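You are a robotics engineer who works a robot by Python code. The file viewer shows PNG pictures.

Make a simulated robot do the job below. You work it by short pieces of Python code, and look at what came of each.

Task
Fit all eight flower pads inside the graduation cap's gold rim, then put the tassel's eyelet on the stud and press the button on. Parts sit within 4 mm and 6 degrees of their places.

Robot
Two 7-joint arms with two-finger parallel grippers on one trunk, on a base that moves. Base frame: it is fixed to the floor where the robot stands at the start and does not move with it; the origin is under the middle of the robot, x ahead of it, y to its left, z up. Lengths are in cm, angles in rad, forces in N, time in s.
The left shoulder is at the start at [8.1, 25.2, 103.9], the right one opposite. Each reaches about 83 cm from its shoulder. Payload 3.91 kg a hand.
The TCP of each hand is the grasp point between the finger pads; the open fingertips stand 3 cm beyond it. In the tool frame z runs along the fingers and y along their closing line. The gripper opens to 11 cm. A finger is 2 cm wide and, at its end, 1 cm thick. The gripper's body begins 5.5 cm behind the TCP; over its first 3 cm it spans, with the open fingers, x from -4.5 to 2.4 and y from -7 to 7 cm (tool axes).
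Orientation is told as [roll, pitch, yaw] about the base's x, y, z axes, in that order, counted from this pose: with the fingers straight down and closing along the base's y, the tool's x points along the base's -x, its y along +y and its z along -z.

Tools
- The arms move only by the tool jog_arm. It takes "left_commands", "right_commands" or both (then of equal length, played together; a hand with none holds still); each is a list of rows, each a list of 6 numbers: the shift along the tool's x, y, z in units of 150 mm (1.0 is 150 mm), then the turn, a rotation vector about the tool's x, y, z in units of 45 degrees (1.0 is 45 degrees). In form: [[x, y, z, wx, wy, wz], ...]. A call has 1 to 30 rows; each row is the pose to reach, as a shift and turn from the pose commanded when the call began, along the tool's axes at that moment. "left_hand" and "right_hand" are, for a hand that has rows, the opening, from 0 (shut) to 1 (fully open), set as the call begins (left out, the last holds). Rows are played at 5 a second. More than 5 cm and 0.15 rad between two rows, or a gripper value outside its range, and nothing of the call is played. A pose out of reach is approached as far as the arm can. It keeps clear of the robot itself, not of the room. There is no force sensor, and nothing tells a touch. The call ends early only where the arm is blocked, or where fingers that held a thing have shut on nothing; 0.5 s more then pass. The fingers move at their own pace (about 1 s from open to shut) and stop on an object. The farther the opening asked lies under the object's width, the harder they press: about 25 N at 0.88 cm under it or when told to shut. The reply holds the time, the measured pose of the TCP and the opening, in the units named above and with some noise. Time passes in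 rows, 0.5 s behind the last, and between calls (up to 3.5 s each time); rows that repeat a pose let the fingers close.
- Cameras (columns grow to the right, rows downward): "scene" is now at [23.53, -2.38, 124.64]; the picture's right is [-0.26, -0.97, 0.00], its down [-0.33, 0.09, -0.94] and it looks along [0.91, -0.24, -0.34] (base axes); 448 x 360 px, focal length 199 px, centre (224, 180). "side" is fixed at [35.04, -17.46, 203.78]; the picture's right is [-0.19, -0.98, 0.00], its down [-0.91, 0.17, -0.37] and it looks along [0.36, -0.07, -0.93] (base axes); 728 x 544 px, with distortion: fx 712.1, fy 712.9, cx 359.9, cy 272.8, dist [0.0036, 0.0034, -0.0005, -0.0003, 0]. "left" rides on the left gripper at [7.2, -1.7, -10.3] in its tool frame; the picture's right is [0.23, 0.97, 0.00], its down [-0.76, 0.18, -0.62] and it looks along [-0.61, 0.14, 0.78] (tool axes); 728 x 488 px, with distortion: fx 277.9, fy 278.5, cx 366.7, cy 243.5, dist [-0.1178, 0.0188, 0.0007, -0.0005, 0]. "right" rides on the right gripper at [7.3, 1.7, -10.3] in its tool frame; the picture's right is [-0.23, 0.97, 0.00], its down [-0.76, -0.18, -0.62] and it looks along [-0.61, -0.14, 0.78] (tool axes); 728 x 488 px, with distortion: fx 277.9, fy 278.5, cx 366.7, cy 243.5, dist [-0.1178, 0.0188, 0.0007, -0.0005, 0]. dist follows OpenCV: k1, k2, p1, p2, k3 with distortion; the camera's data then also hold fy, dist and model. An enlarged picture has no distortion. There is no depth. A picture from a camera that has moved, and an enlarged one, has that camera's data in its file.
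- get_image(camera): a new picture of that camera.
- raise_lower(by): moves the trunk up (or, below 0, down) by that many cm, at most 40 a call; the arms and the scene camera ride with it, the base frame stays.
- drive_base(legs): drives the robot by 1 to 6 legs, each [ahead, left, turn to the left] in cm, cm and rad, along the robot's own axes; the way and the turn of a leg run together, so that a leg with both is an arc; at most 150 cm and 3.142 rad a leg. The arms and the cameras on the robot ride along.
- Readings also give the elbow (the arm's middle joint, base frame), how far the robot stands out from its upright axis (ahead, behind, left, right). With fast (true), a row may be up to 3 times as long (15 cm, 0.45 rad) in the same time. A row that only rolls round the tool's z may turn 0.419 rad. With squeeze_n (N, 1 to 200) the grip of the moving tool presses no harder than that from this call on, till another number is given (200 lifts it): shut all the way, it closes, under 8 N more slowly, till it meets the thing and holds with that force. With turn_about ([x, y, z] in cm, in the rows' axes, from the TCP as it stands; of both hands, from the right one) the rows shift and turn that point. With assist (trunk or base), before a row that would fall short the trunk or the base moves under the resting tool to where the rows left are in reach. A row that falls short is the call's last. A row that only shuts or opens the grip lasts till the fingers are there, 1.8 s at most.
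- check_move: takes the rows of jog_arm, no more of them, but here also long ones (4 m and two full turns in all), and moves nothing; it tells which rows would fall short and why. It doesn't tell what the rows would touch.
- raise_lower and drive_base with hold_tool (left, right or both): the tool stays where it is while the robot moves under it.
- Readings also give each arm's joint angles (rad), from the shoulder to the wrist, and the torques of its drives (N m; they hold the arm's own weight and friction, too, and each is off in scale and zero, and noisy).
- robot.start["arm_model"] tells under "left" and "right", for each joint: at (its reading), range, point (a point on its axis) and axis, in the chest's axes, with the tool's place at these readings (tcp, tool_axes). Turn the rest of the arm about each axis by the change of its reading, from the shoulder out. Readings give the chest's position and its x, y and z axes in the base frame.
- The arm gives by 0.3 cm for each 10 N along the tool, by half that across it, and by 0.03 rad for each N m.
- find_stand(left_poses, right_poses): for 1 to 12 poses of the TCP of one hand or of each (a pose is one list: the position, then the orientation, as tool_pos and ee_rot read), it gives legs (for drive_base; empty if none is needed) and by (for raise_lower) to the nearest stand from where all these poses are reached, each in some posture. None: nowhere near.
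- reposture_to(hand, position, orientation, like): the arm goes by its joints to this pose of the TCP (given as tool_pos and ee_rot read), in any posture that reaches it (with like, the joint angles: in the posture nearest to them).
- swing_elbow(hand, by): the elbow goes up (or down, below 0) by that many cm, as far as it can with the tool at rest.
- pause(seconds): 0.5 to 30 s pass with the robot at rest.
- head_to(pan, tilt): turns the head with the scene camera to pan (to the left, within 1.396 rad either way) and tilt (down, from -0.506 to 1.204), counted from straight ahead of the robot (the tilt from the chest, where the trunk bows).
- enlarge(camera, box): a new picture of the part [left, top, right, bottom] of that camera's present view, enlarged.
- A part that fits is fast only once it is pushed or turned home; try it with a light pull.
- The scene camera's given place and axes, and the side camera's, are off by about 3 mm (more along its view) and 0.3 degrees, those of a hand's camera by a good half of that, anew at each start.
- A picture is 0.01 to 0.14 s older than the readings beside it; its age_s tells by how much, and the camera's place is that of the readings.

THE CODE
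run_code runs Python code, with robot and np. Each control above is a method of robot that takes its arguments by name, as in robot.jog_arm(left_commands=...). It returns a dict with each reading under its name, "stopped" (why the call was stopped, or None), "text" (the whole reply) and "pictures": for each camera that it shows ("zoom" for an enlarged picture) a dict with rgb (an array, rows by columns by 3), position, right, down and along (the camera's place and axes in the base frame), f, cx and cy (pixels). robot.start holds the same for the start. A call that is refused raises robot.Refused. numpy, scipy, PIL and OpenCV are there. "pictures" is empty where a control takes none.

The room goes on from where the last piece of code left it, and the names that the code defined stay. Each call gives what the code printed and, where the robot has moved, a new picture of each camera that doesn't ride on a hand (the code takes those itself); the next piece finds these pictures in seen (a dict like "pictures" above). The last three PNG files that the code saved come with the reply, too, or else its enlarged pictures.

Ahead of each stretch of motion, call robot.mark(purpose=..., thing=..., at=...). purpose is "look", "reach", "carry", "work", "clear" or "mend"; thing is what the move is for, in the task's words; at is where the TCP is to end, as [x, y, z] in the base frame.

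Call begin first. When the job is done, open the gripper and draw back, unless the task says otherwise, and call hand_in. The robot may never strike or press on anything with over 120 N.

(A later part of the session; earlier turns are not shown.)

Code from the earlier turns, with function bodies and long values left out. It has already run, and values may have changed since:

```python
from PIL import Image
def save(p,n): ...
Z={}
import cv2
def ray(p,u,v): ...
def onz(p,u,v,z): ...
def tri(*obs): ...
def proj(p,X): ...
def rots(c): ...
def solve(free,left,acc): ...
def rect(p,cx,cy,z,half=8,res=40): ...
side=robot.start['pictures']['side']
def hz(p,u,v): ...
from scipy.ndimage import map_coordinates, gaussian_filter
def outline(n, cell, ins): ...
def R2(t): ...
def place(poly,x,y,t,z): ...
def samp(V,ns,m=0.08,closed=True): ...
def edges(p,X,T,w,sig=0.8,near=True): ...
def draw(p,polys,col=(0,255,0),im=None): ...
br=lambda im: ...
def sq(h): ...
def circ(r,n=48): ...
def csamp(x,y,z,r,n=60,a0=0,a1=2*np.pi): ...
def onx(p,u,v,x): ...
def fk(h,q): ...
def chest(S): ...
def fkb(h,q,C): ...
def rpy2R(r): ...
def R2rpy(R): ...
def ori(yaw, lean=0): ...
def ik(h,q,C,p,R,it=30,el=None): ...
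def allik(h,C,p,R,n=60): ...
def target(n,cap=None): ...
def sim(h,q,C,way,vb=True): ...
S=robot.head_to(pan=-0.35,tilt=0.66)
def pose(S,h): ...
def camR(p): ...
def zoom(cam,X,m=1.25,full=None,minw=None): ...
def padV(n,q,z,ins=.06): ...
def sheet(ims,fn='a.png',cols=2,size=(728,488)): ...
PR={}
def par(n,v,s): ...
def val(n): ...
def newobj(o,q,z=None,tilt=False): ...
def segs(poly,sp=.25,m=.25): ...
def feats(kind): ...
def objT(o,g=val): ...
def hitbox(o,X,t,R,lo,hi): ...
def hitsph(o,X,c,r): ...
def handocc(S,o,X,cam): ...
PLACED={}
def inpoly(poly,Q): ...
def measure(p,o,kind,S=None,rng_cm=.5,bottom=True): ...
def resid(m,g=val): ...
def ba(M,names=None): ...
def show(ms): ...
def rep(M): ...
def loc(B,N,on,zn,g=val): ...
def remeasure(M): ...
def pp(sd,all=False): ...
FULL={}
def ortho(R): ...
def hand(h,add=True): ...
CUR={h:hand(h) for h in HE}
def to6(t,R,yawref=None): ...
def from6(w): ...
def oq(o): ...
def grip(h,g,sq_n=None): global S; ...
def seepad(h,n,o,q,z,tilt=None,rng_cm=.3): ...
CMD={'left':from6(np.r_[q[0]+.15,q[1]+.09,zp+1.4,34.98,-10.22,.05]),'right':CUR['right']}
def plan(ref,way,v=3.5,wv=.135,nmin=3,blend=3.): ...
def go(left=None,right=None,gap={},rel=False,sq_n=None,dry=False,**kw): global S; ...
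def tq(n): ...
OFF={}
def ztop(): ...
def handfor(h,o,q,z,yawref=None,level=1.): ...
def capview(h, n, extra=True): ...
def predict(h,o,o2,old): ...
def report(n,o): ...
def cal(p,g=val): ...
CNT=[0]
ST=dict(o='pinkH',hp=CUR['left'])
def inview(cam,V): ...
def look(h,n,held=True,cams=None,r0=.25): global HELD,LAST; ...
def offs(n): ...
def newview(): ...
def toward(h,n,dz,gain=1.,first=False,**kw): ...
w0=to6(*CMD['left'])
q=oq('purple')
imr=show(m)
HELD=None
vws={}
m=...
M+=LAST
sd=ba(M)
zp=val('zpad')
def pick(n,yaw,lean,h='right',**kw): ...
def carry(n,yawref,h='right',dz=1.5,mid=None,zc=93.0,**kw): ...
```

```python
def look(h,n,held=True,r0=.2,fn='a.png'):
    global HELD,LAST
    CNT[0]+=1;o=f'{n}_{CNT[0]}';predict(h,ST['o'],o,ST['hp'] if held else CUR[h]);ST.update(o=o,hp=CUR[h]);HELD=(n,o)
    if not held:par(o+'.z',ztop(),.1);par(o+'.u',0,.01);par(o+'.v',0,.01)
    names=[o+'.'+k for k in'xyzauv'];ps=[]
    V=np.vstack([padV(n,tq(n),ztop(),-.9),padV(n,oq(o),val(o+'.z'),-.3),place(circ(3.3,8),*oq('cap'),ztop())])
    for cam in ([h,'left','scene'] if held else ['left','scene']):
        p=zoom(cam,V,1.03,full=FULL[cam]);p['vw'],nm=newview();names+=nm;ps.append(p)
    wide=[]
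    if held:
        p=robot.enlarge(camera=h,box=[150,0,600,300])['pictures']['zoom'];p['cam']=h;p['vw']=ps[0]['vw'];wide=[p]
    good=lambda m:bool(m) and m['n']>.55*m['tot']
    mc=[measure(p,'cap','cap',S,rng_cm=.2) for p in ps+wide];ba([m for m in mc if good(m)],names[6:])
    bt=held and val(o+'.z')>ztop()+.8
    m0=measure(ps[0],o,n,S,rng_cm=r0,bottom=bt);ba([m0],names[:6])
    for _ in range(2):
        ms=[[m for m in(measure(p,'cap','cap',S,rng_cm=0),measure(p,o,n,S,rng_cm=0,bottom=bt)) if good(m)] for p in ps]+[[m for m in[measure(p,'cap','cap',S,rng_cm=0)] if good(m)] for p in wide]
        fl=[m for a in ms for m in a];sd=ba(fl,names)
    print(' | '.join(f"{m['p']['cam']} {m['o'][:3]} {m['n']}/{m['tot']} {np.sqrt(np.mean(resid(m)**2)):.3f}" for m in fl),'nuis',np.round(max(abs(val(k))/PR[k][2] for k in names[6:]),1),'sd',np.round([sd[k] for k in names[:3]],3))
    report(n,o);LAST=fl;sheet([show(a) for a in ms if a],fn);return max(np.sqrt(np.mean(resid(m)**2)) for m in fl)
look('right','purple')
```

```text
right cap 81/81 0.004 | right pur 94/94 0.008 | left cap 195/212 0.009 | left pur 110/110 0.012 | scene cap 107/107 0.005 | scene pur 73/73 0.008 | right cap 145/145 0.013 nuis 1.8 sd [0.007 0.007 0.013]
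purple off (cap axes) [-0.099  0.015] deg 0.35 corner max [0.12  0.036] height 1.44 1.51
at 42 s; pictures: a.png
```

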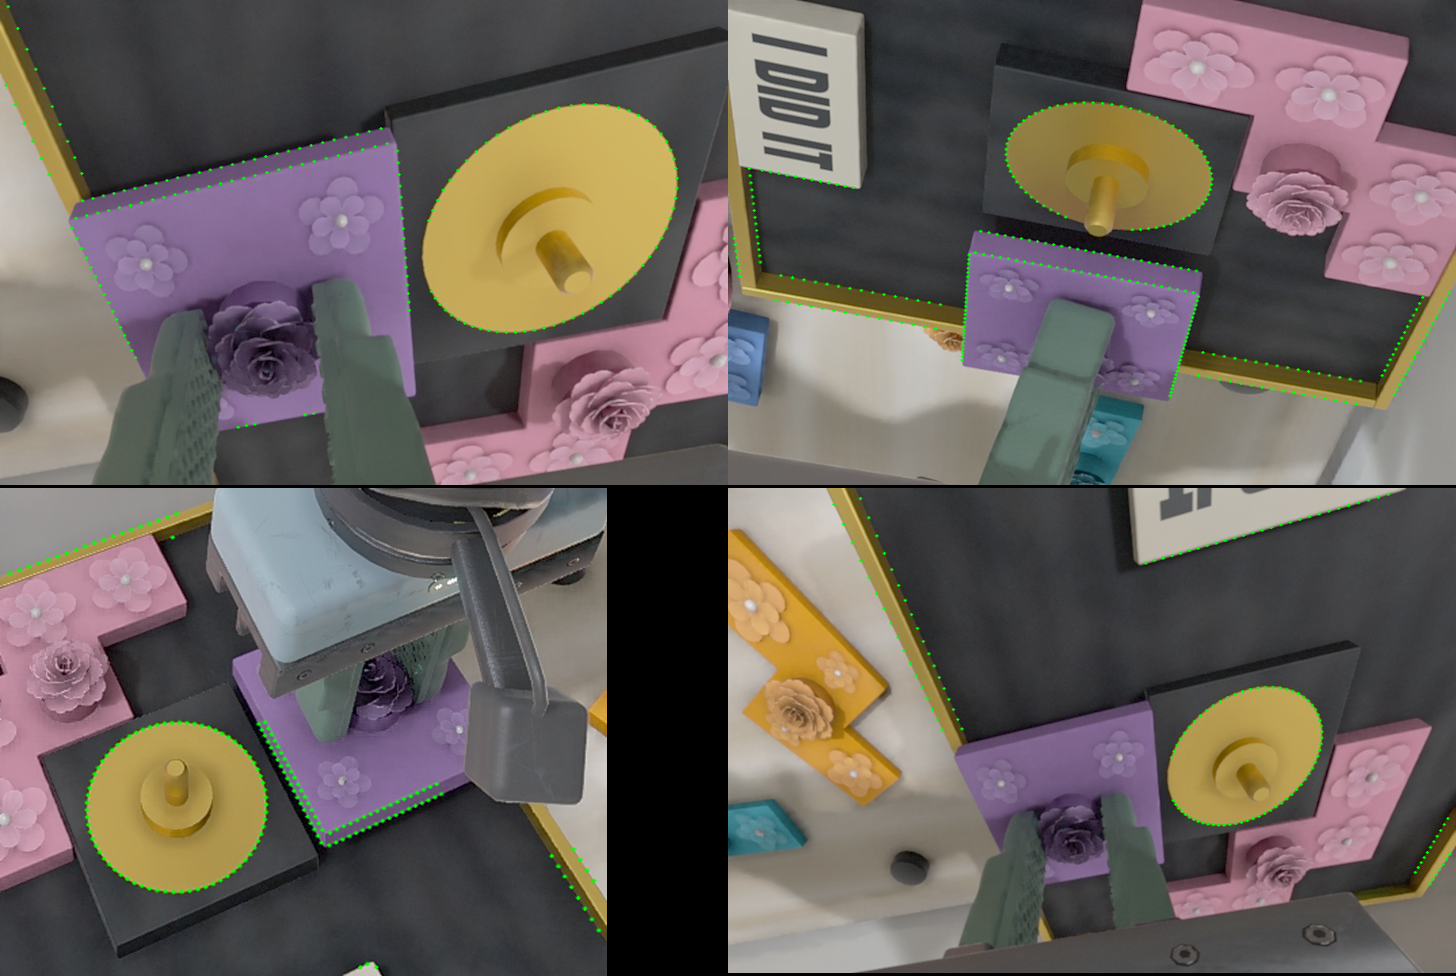

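```python
def lower(n,h='right'):
    toward(h,n,.83,1.,v=1);e=look(h,n,r0=.15)
    if e>.035 or offs(n)[0]>.075:return False
    toward(h,n,.1,.8,True,v=.5);e=look(h,n,r0=.15)
    return e<.035 and offs(n)[0]<.055 and offs(n)[2]<.22
print(lower('purple'))
```

```text
right 3 rows; at [ 82.77 -30.25  89.1    4.42  -7.84   0.25] err [-0.01 -0.19  0.07 -0.1  -0.01  0.12] vs cmd [-0.01 -0.03  0.02  0.16  0.04  0.01] gap 2.56 elbow [64.78, -56.92, 104.04] q [ 1.27  0.72 -1.06  2.03  1.03 -1.73  1.03]
right cap 80/80 0.004 | right pur 97/97 0.008 | left cap 196/213 0.009 | left pur 125/125 0.014 | scene cap 107/107 0.006 | scene pur 71/71 0.005 | right cap 138/138 0.012 nuis 1.5 sd [0.007 0.007 0.01 ]
purple off (cap axes) [-0.045 -0.014] deg 0.07 corner max [0.049 0.018] height 0.78 0.81
right 4 rows; at [ 82.98 -30.07  88.35   4.45  -7.85   0.32] err [ 0.17  0.16 -0.06  0.05 -0.03  0.19] vs cmd [ 0.16  0.13 -0.04  0.21  0.01  0.2 ] gap 2.56 elbow [64.38, -56.85, 103.59] q [ 1.26  0.71 -1.07  2.02  1.02 -1.72  1.03]
right cap 95/95 0.006 | right pur 67/67 0.016 | left cap 203/220 0.013 | left pur 97/97 0.014 | scene cap 100/100 0.006 | scene pur 33/33 0.004 | right cap 138/138 0.014 nuis 1.7 sd [0.007 0.007 0.01 ]
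purple off (cap axes) [0.148 0.014] deg 0.07 corner max [0.153 0.019] height 0.21 0.22
False
at 44 s; pictures: scene, side, a.png
```

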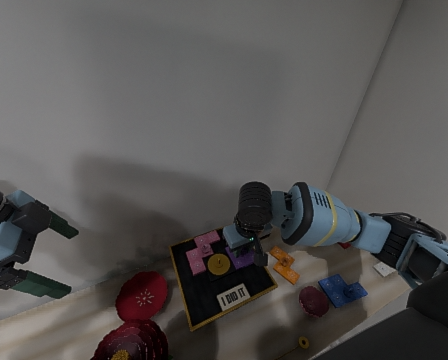

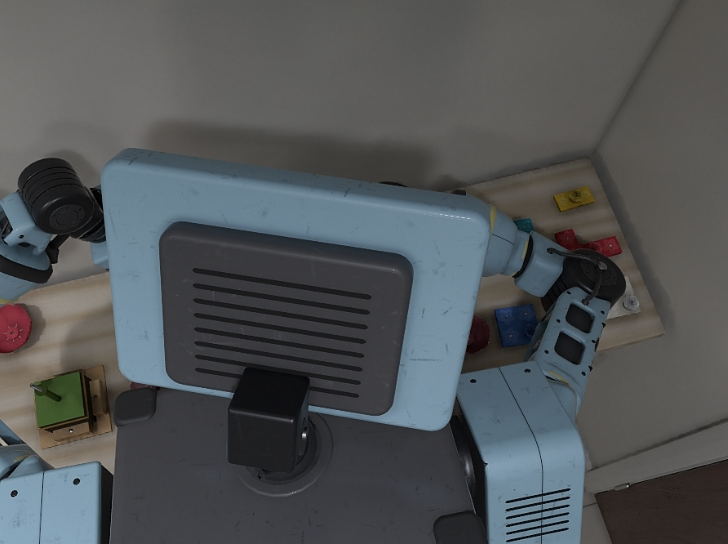

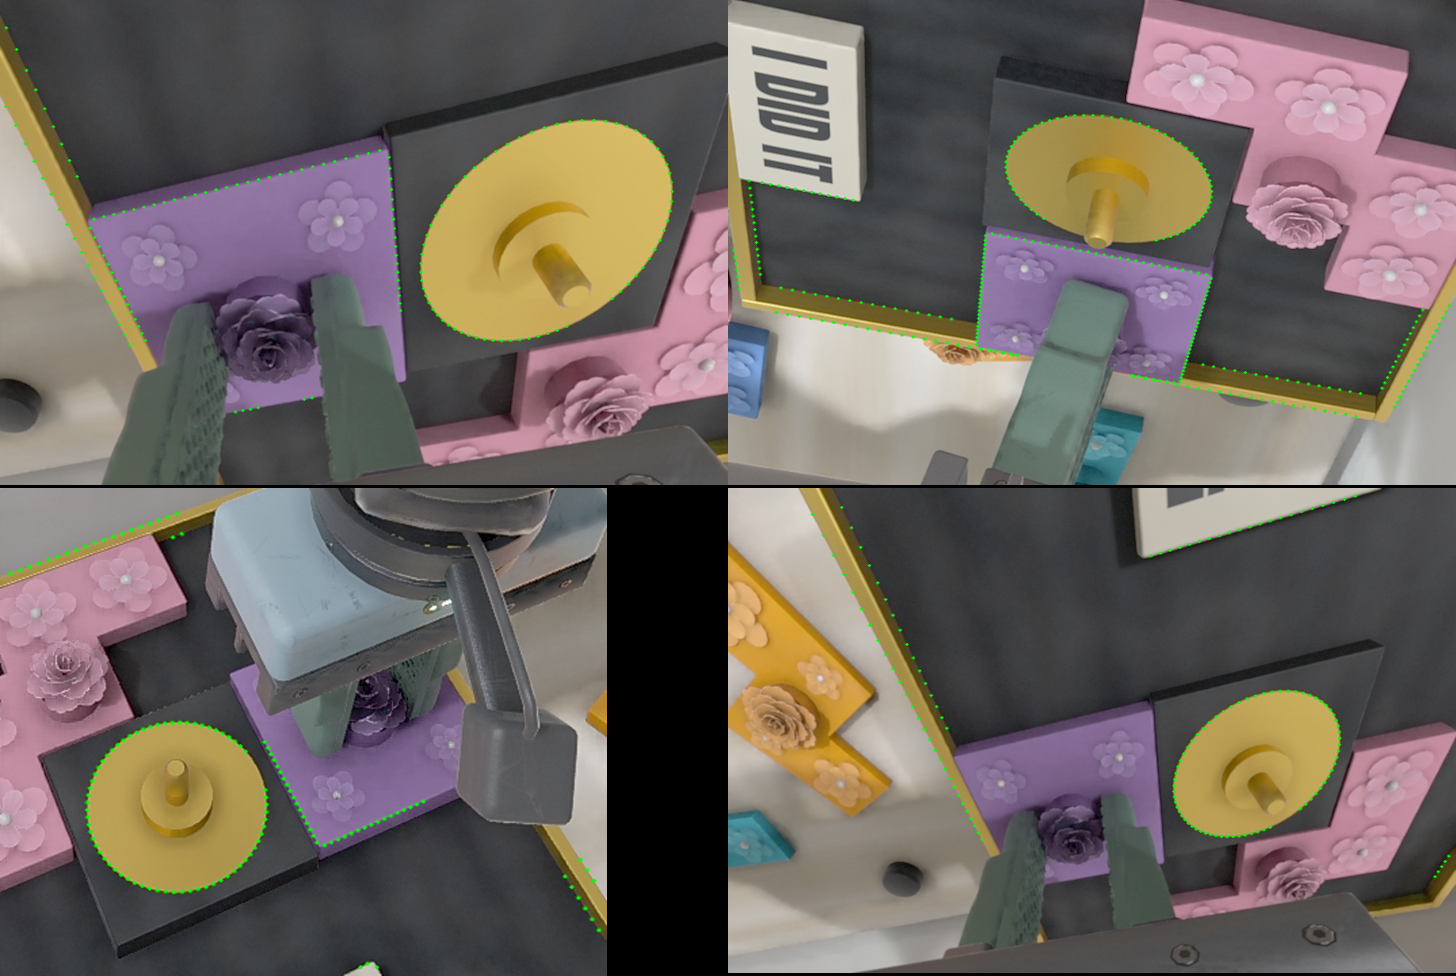

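```python
toward('right','purple',.04,1.,True,v=.5);look('right','purple',r0=.15)
```

```text
right 3 rows; at [ 82.69 -30.18  88.11   4.56  -7.89   0.21] err [-0.14 -0.08 -0.06  0.15 -0.05 -0.07] vs cmd [ 0.02  0.05 -0.1   0.36 -0.03  0.12] gap 2.56 elbow [64.73, -56.87, 103.37] q [ 1.26  0.72 -1.07  2.02  1.01 -1.72  1.03]
right cap 91/91 0.006 | right pur 64/68 0.009 | left cap 202/219 0.011 | left pur 96/97 0.020 | scene cap 98/98 0.009 | scene pur 33/33 0.007 | right cap 144/144 0.012 nuis 1.6 sd [0.007 0.007 0.01 ]
purple off (cap axes) [-0.021  0.004] deg 0.1 corner max [0.027 0.01 ] height -0.0 0.02
at 45 s; pictures: scene, side, a.png
```

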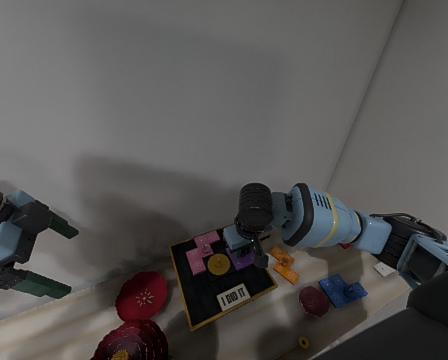

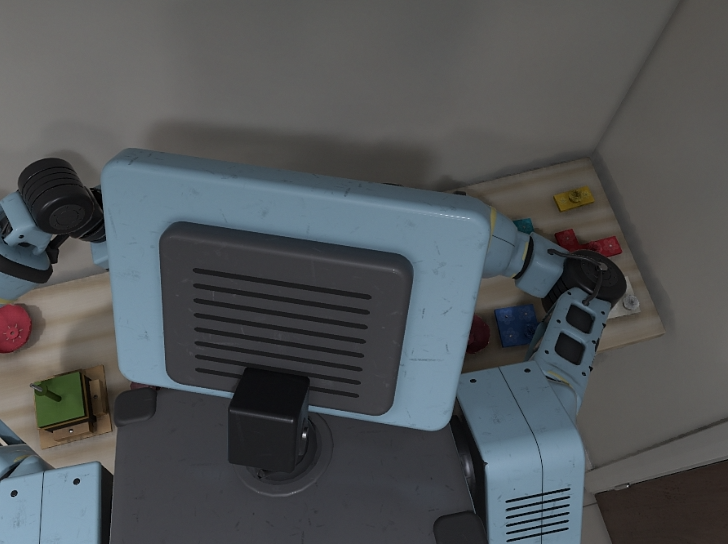

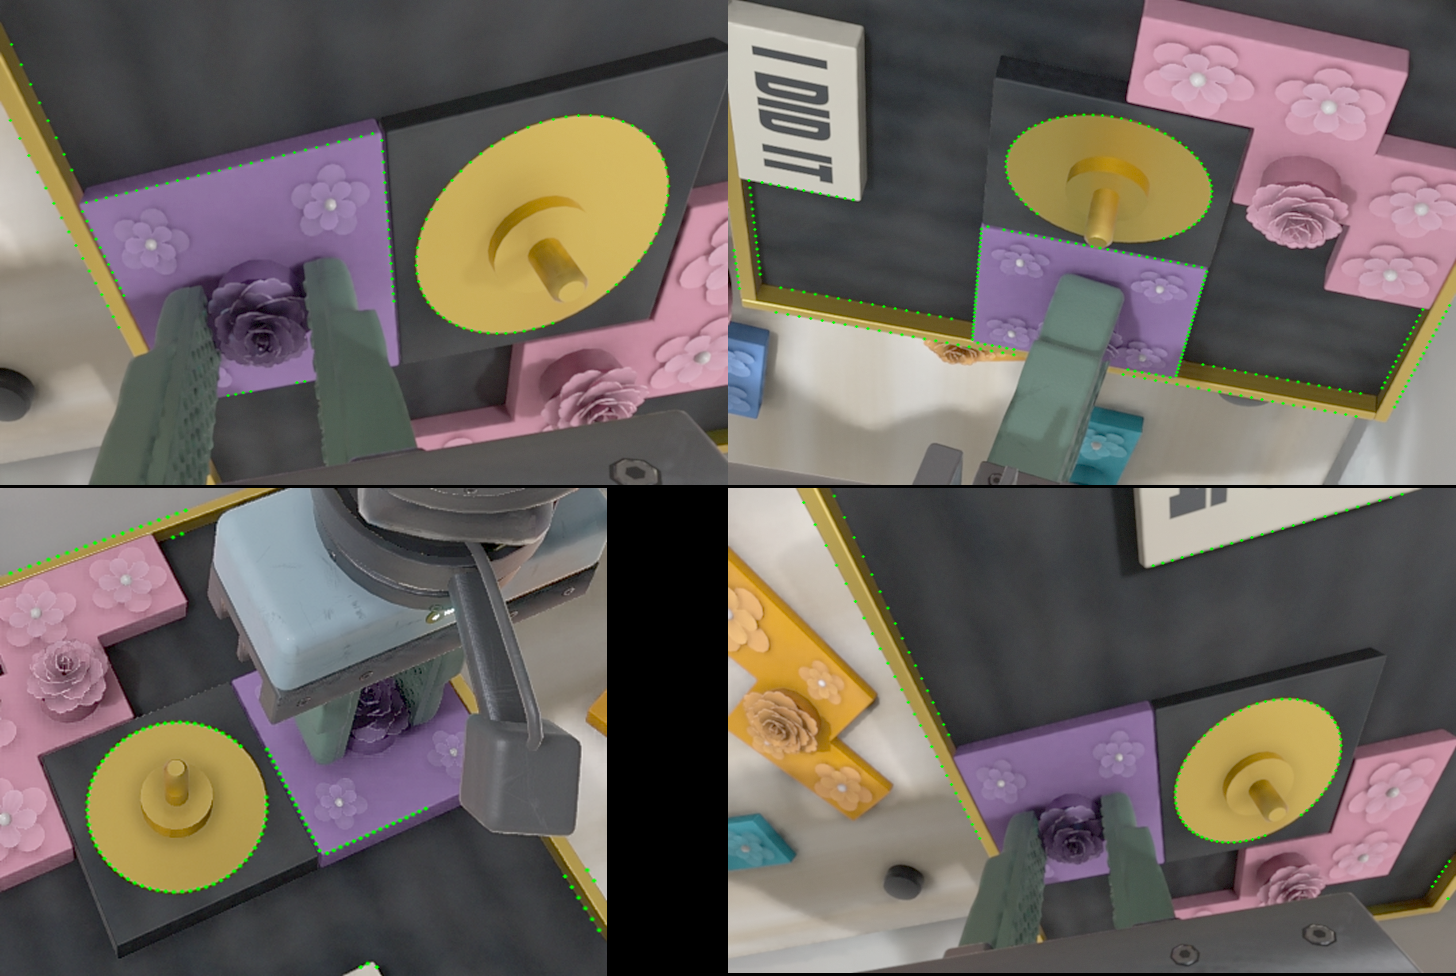

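```python
Xc=np.array([[98.6,-76,80.1],[98.6,-76,98],[95,-76,80],[98.6,-72,80]]);ims=[];side['cam']='side';FULL['side']=side
for cam in('right','scene','side'):
    p=zoom(cam,Xc,1.3,FULL[cam]);Z['corner'+cam]=p
    g=cv2.cvtColor(p['rgb'],cv2.COLOR_RGB2GRAY).astype(float);g=gaussian_filter(g,1.5);pc=cal(p)
    o=pc['position'][:2];d=np.array([99,-76.5])-o;d/=np.linalg.norm(d);nn=np.array([-d[1],d[0]]);ss=np.arange(-3,3,.05);sc=[]
    for s in ss:
        uv=proj(pc,np.c_[np.tile([99,-76.5]+nn*s,(30,1)),np.linspace(84,98,30)]);sc.append(map_coordinates(g,[uv[:,1],uv[:,0]],order=1,mode='nearest').mean())
    sc=np.array(sc);s=ss[np.argmin(sc-gaussian_filter(sc,12))];print(cam,nn.round(3),round(s,2))
    im=p['rgb'].astype(float);im=np.clip((im-np.percentile(im,1))/(np.percentile(im,99)-np.percentile(im,1))*255,0,255).astype(np.uint8)
    for z in(84,88,92,96):
        u,v=proj(pc,np.r_[[99,-76.5]+nn*s,z])[0];cv2.circle(im,(int(u),int(v)),2,(0,255,0),-1)
    ims.append(im)
Z['w1']['cam']='side'
for uv in [(514,236),(627,500),(215,303)]: print(onz(cal(Z['w1']),*uv,zp-.8).round(1))
sheet(ims)
```

```text
right [0.882 0.471] 0.85
scene [0.814 0.581] 0.45
side [0.677 0.736] 0.05
[ 98.5 -76.   80.1]
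[ 61.3 -78.2  80.1]
[ 96.3 -35.3  80.1]
at 45 s; pictures: a.png
```

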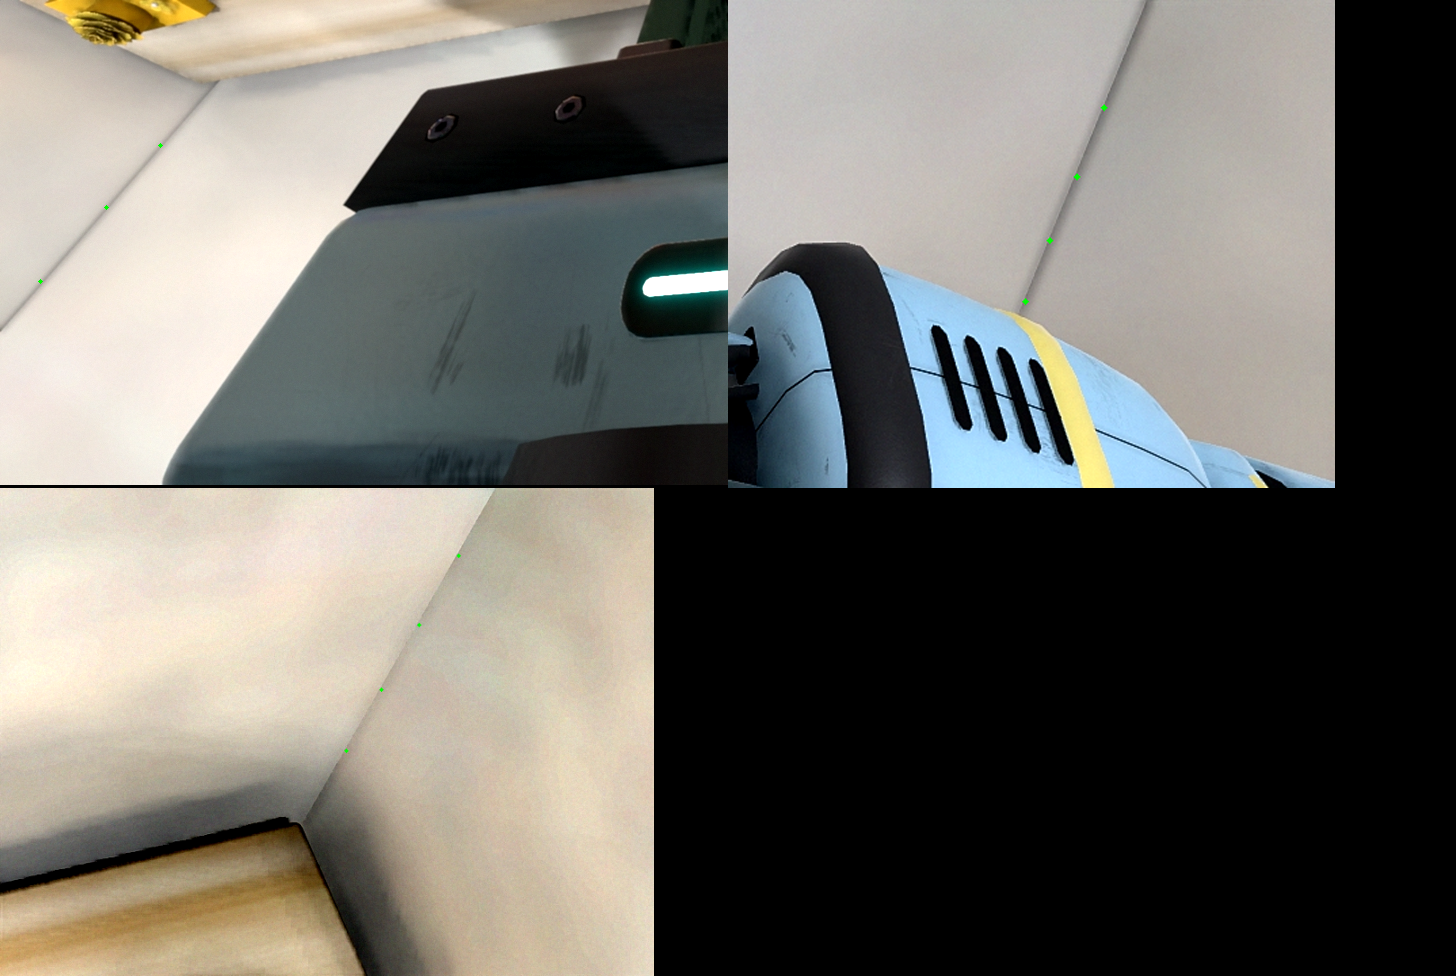

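```python
def pick(n,yaw,lean,h='right',dz=1.3,**kw):
    q=oq(n+'2')
    go(**{h:[[q[0],q[1],zp+dz,yaw,lean]]},v=2,**kw)
    m0=seepad(h,n,n+'3',q,zp)
    if not(m0['n']>.8*m0['tot'] and np.linalg.norm((oq(n+'3')-q)[:2])<.35):
        sheet([br(FULL[h]['rgb']),show(m0)]);raise RuntimeError('pad not where expected')
    grip(h,0,18)
    m=seepad(h,n,n+'G',q,zp);sheet([br(FULL[h]['rgb']),show(m)],'b.png')
    if not 2.3<S[h+'_finger_gap']<2.8:raise RuntimeError('grip')
    par(n+'G.u',0,.002);par(n+'G.v',0,.002);ba([m],[n+'G.'+k for k in'xyzauv'])
    ST.update(o=n+'G',hp=CUR[h])
def nextpad(prev,n,yaw,lean,g=3.8,mid=[],**kw):
    global HELD
    w0=to6(*CMD['right']);q=oq(n)
    robot.mark(purpose='clear',thing=prev+' flower pad',at=[w0[0],w0[1],96])
    grip('right',g)
    robot.mark(purpose='reach',thing=n+' flower pad',at=list(from6([q[0],q[1],zp+1.3,yaw,lean,0])[0]))
    go(right=[[w0[0],w0[1],94.5,*w0[3:]]]+mid+[[q[0],q[1],91,yaw,lean],[q[0],q[1],zp+3.9,yaw,lean]],blend=4,**kw)
    print(S['stands out'])
    look('right',prev,held=False,r0=.1);PLACED[prev]=oq(ST['o']);HELD=None
    m=seepad('right',n,n+'2',q,zp);print(q);sheet([br(FULL['right']['rgb']),show(m)],'b.png')
nextpad('purple','yellow',5,-10)
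```

```text
gap 3.76 None moved [ 0.   -0.11 -0.02 -0.56 -0.12 -0.05]
right 17 rows; at [ 89.9  -69.57  84.82   4.72 -10.    -0.09] err [-0.02  0.21  0.03 -0.28  0.   -0.09] vs cmd [-0.02  0.21  0.03 -0.28  0.   -0.09] gap 3.76 elbow [55.77, -65.98, 110.1] q [ 1.2   1.13 -0.89  1.19  1.32 -1.29 -0.12]
[55.1, 28.0, 55.6, 63.9]
left cap 201/217 0.009 | left pur 98/98 0.013 | scene cap 181/181 0.008 | scene pur 112/112 0.010 nuis 0.9 sd [0.008 0.011 0.013]
purple off (cap axes) [-0.039  0.003] deg 0.02 corner max [0.04  0.004] height -0.04 0.04
right yellow2 78 / 78 d [-0.   -0.    0.01] rms 0.005
yellow2.x 90.1197±0.0258, yellow2.y -69.7492±0.0099, yellow2.z 80.8377±0.0518, yellow2.a 0.1158±0.0087, yellow2.u 0.0016±0.0179, yellow2.v -0.0104±0.0086
in tool [ 0.281 -0.192  4.87 ]
[ 89.92882316 -69.78093035   0.11831526]
at 49 s; pictures: scene, side, a.png, b.png
```

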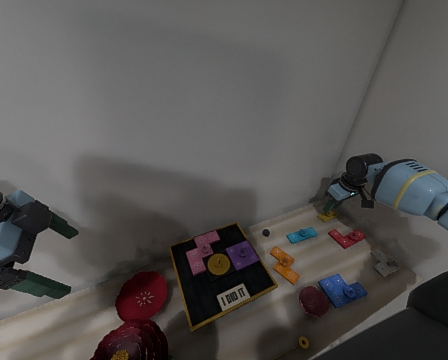

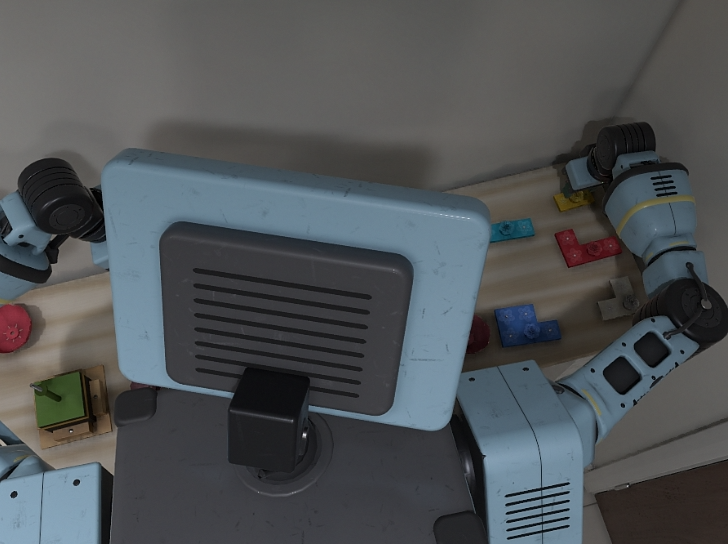

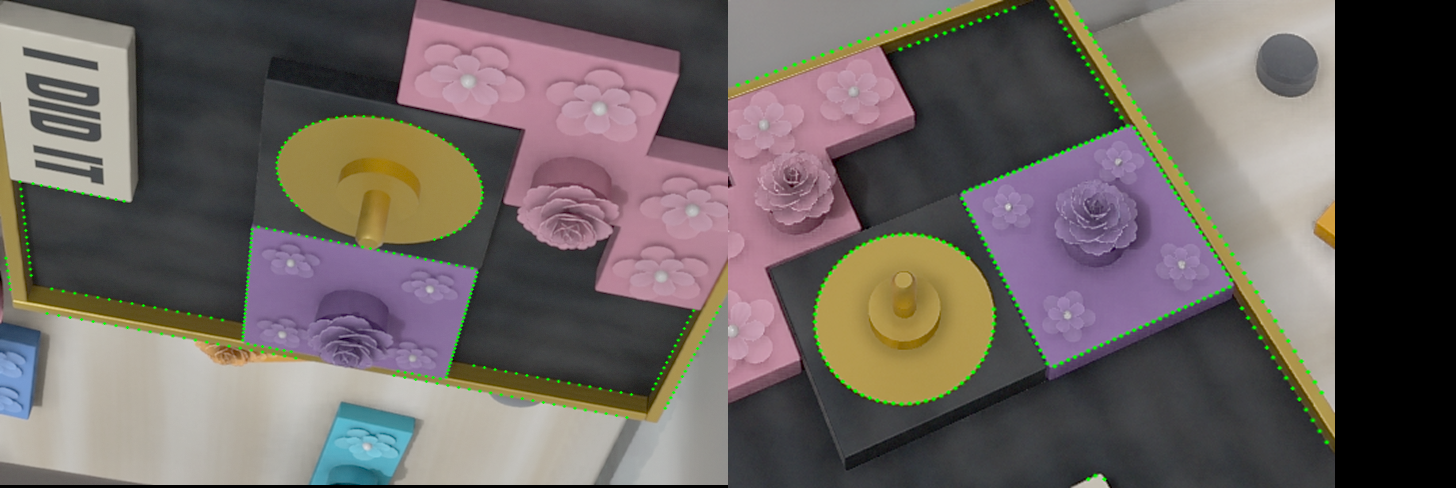

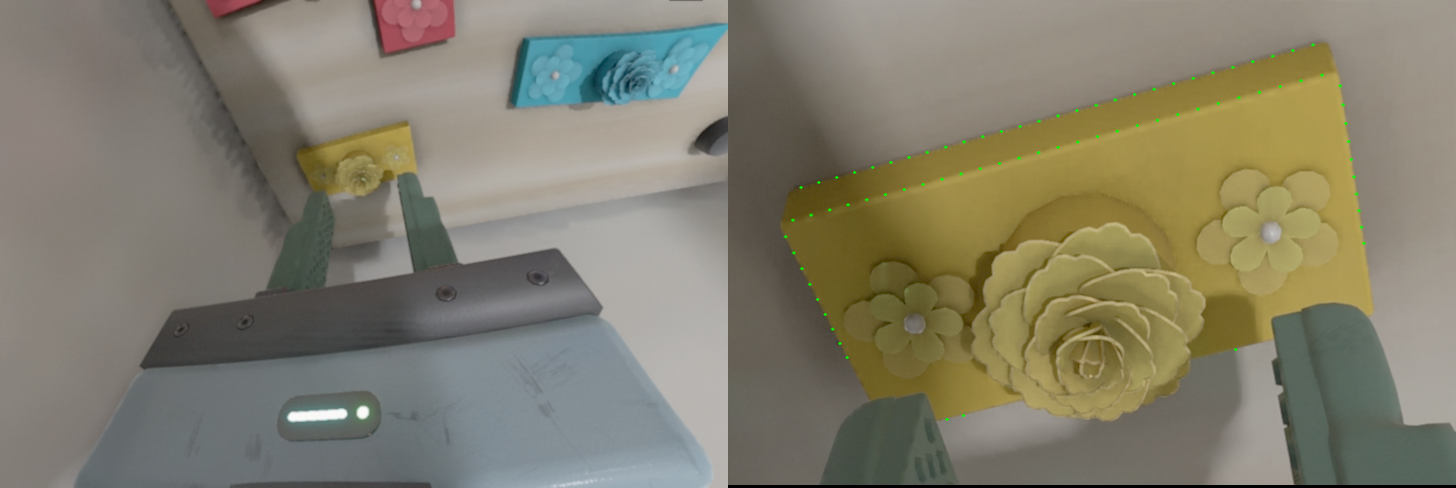

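```python
pick('yellow',5,-10)
carry('yellow',2,mid=[[89.8,-69,90,5,-10],[90.5,-48,92.5,3,-10]],zc=92.5)
```

```text
right 4 rows; at [ 90.04 -69.88  82.     4.76  -9.91  -0.13] err [-0.08 -0.13 -0.19 -0.24  0.09 -0.13] vs cmd [-0.08 -0.13 -0.19 -0.24  0.09 -0.13] gap 3.76 elbow [56.54, -65.41, 108.65] q [ 1.17  1.09 -0.9   1.13  1.31 -1.24 -0.15]
right yellow3 70 / 70 d [ 0.    0.   -0.01] rms 0.007
yellow3.x 90.0446±0.0269, yellow3.y -69.9280±0.0104, yellow3.z 80.7906±0.0450, yellow3.a 0.1119±0.0113, yellow3.u -0.0072±0.0192, yellow3.v -0.0139±0.0093
in tool [ 0.001 -0.042  2.104]
gap 2.56 None moved [ 0.    0.01  0.01  0.01 -0.01 -0.01]
right yellowG 75 / 75 d [-0. -0.  0.] rms 0.005
yellowG.x 90.0283±0.0244, yellowG.y -69.8437±0.0110, yellowG.z 80.8396±0.0441, yellowG.a 0.1181±0.0093, yellowG.u 0.0032±0.0167, yellowG.v -0.0154±0.0101
in tool [0.011 0.02  2.067]
right 16 rows; at [ 91.64 -29.38  89.57   1.93  -9.81   0.02] err [-0.03  0.18 -0.31 -0.17  0.08  0.16] vs cmd [-0.03  0.18 -0.31 -0.17  0.08  0.16] gap 2.56 elbow [68.39, -52.93, 105.5] q [ 1.39  0.58 -1.08  1.7   1.   -1.68  0.9 ]
right cap 134/135 0.015 | right yel 77/78 0.030 | left cap 153/155 0.010 | left yel 94/95 0.012 | scene cap 122/122 0.009 | scene yel 61/61 0.009 | right cap 96/96 0.009 nuis 2.5 sd [0.012 0.012 0.02 ]
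yellow off (cap axes) [-0.14   0.163] deg -0.12 corner max [0.148 0.167] height 1.29 1.33
at 55 s; pictures: scene, side, b.png, a.png
```

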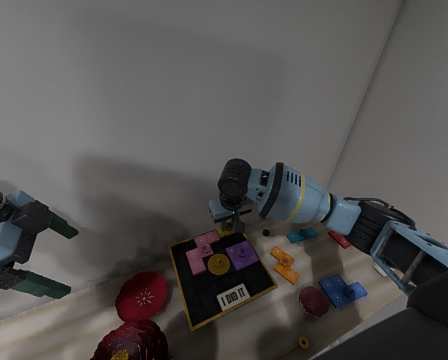

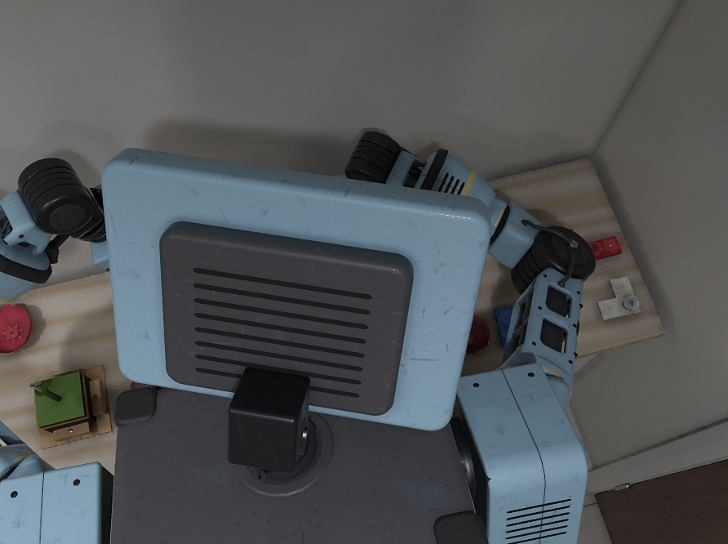

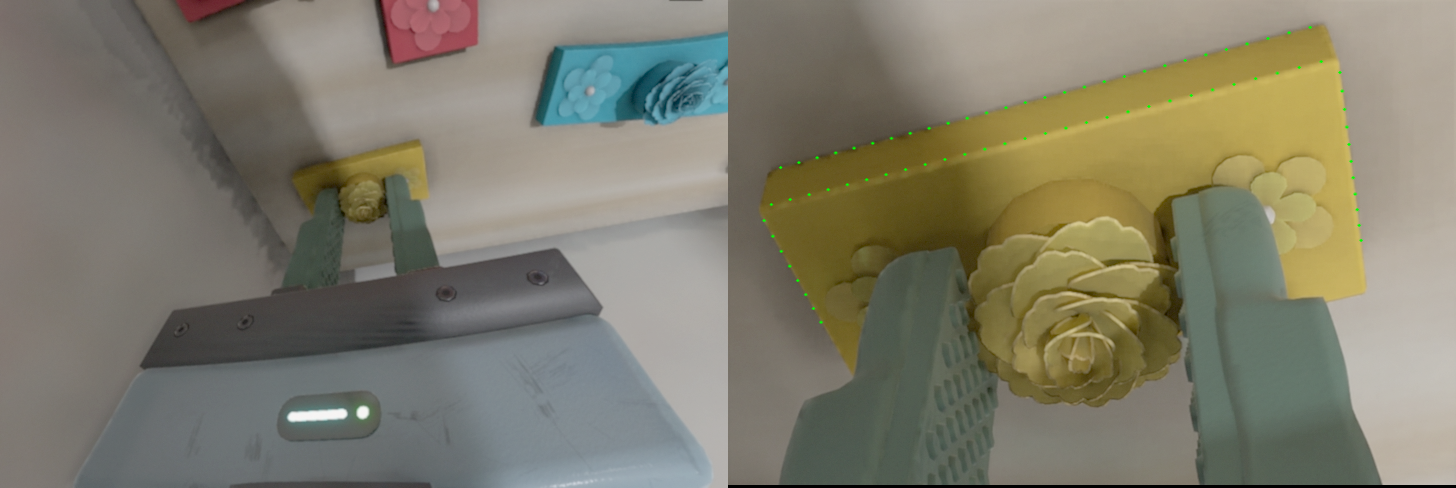

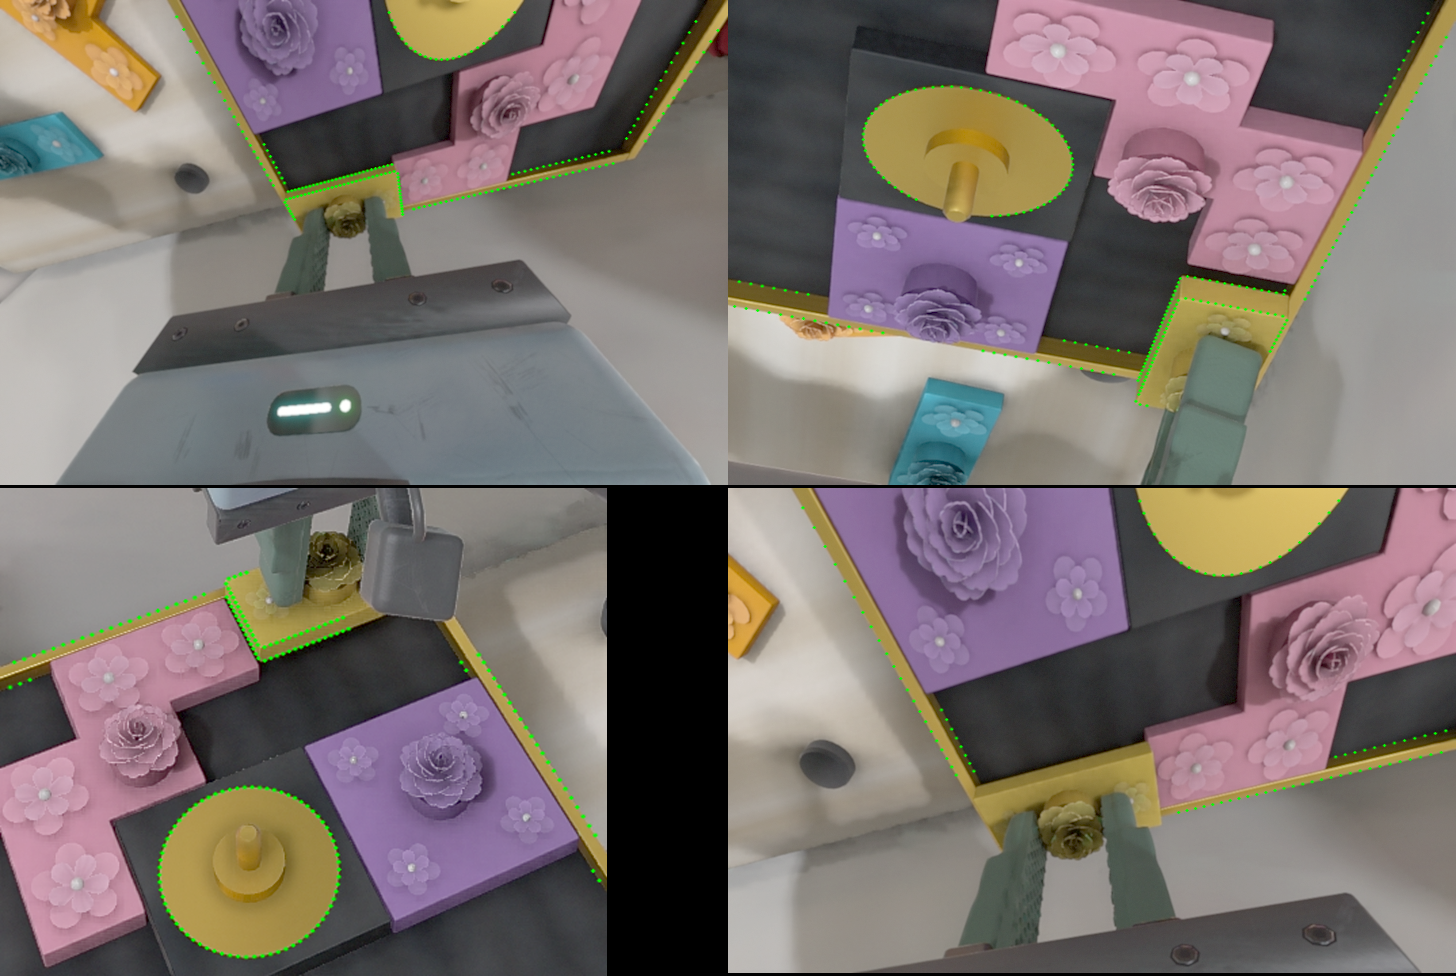

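```python
def look(h,n,held=True,r0=.2,fn='a.png'):
    global HELD,LAST
    CNT[0]+=1;o=f'{n}_{CNT[0]}';predict(h,ST['o'],o,ST['hp'] if held else CUR[h]);ST.update(o=o,hp=CUR[h]);HELD=(n,o)
    if not held:par(o+'.z',ztop(),.1);par(o+'.u',0,.01);par(o+'.v',0,.01)
    names=[o+'.'+k for k in'xyzauv'];ps=[]
    V0=np.vstack([padV(n,tq(n),ztop(),-.9),padV(n,oq(o),val(o+'.z'),-.3)]);V=np.vstack([V0,place(circ(3.3,8),*oq('cap'),ztop())])
    for cam in ([h,'left','scene'] if held else ['left','scene']):
        p=zoom(cam,V0 if cam==h else V,1.03,full=FULL[cam]);p['vw'],nm=newview();names+=nm;ps.append(p)
    wide=[]
    if held:
        p=robot.enlarge(camera=h,box=[130,0,620,328])['pictures']['zoom'];p['cam']=h;p['vw']=ps[0]['vw'];wide=[p]
    good=lambda m:bool(m) and m['n']>.55*m['tot']
    pc0=cal(ps[0])
    mc=[measure(p,'cap','cap',S,rng_cm=.2) for p in (ps[1:]+wide if held else ps)];ba([m for m in mc if good(m)],names[6:])
    if held: # the pad rides with the camera
        pc1=cal(ps[0]);t,R=objT(o);t=pc1['position']+camR(pc1)@camR(pc0).T@(t-pc0['position'])
        for k,x in zip('xyz',t):PR[o+'.'+k][0]=x
    bt=held and val(o+'.z')>ztop()+.8
    m0=measure(ps[0],o,n,S,rng_cm=r0,bottom=bt);ba([m0],names[:6])
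    for _ in range(2):
        ms=[[m for m in(measure(p,'cap','cap',S,rng_cm=0),measure(p,o,n,S,rng_cm=0,bottom=bt)) if good(m)] for p in ps]+[[m for m in[measure(p,'cap','cap',S,rng_cm=0)] if good(m)] for p in wide]
        fl=[m for a in ms for m in a];sd=ba(fl,names)
    print(' | '.join(f"{m['p']['cam']} {m['o'][:3]} {m['n']}/{m['tot']} {np.sqrt(np.mean(resid(m)**2)):.3f}" for m in fl),'nuis',np.round(max(abs(val(k))/PR[k][2] for k in names[6:]),1),'sd',np.round([sd[k] for k in names[:3]],3))
    report(n,o);LAST=fl;sheet([show(a) for a in ms if a],fn);return max(np.sqrt(np.mean(resid(m)**2)) for m in fl)
OFF['yellow']=np.array([-.12,.03])
toward('right','yellow',.85,1.,v=1);e=look('right','yellow',r0=.1)
```

```text
right 3 rows; at [ 91.73 -29.51  89.19   1.95  -9.76  -0.01] err [ 0.04  0.03  0.08 -0.05  0.3  -0.13] vs cmd [ 0.01  0.21 -0.23 -0.22  0.38  0.02] gap 2.56 elbow [68.19, -52.76, 105.38] q [ 1.38  0.58 -1.08  1.69  1.   -1.67  0.9 ]
right cap 14/15 0.004 | right yel 78/78 0.006 | left cap 155/156 0.010 | left yel 95/96 0.009 | scene cap 120/120 0.008 | scene yel 61/61 0.011 | right cap 102/102 0.009 nuis 1.5 sd [0.012 0.012 0.019]
yellow off (cap axes) [ 0.085 -0.03 ] deg -0.16 corner max [0.094 0.035] height 0.92 0.97
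at 56 s; pictures: scene, side, a.png
```

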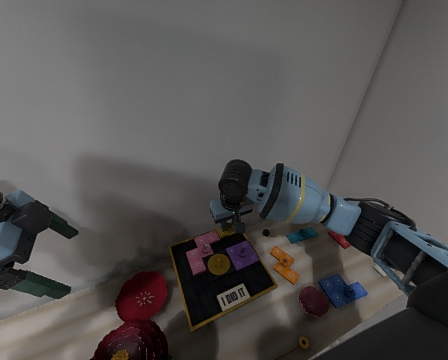

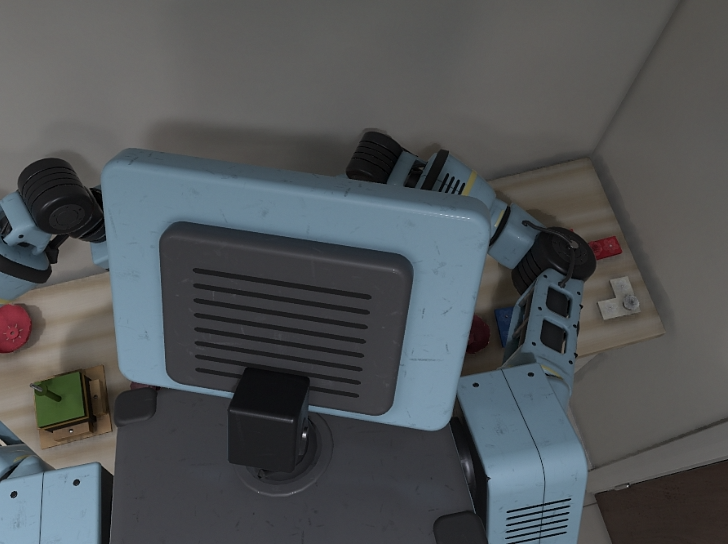

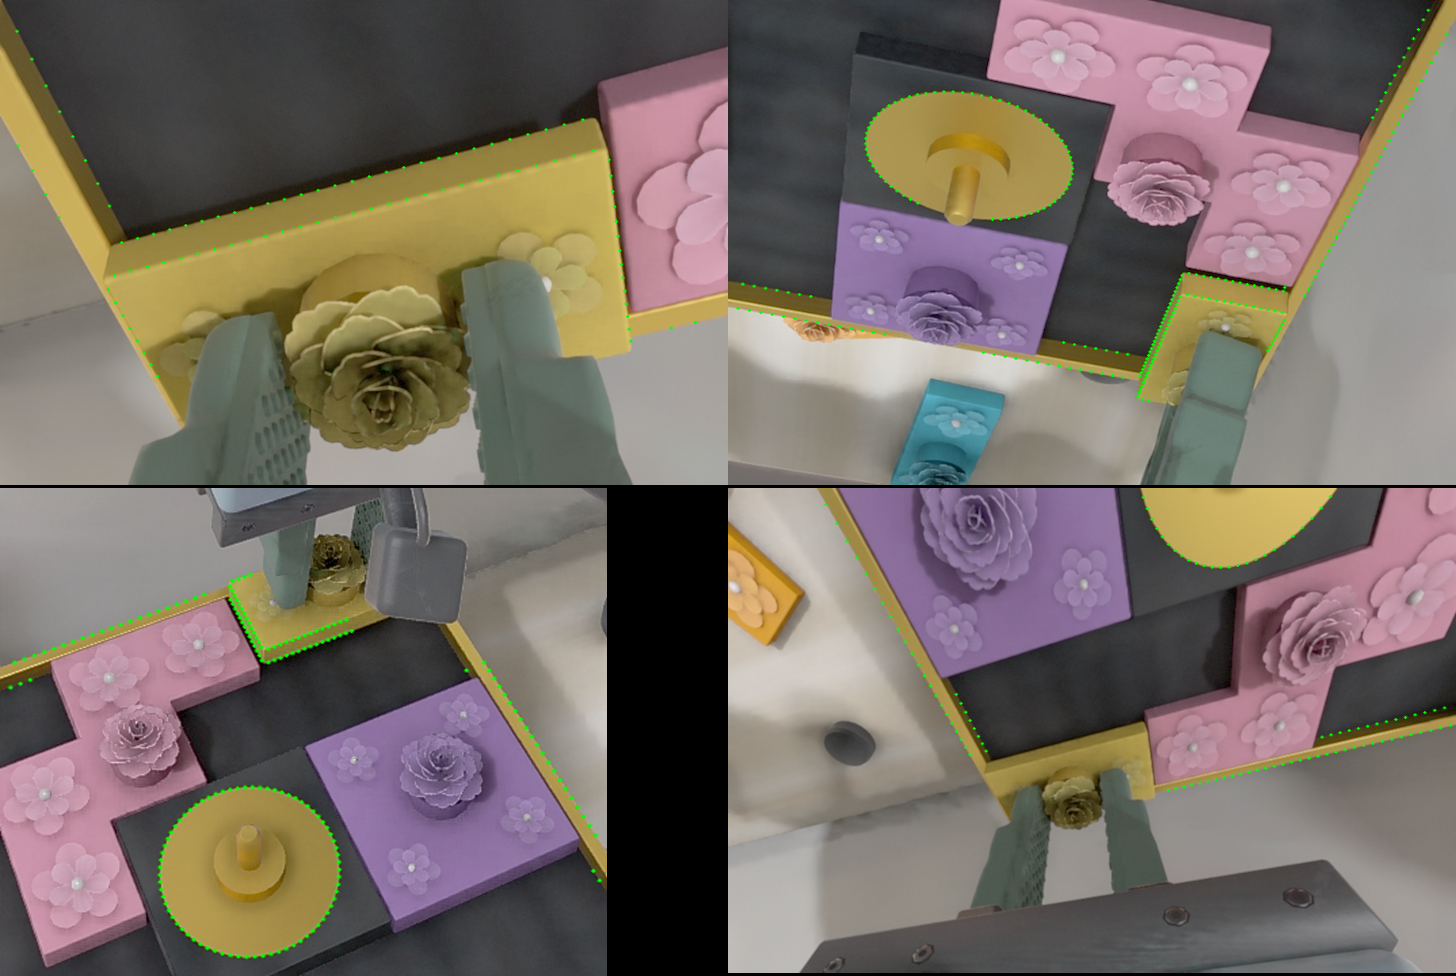

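```python
toward('right','yellow',.08,.8,True,v=.5);OFF['yellow']=np.array([-.01,.02]);e=look('right','yellow',r0=.1)
```

```text
right 4 rows; at [ 91.7  -29.6   88.38   1.9  -10.52   0.3 ] err [ 0.04 -0.11  0.06 -0.11 -0.58  0.18] vs cmd [ 0.04  0.1  -0.17 -0.34 -0.19  0.21] gap 2.56 elbow [68.09, -52.9, 104.9] q [ 1.36  0.59 -1.08  1.7   0.98 -1.64  0.9 ]
right cap 14/15 0.004 | right yel 51/51 0.005 | left cap 171/171 0.010 | left yel 52/52 0.009 | scene cap 122/122 0.010 | scene yel 34/34 0.011 | right cap 99/99 0.010 nuis 2.0 sd [0.011 0.011 0.018]
yellow off (cap axes) [-0.153 -0.101] deg -0.07 corner max [0.157 0.103] height 0.12 0.16
at 57 s; pictures: scene, side, a.png
```

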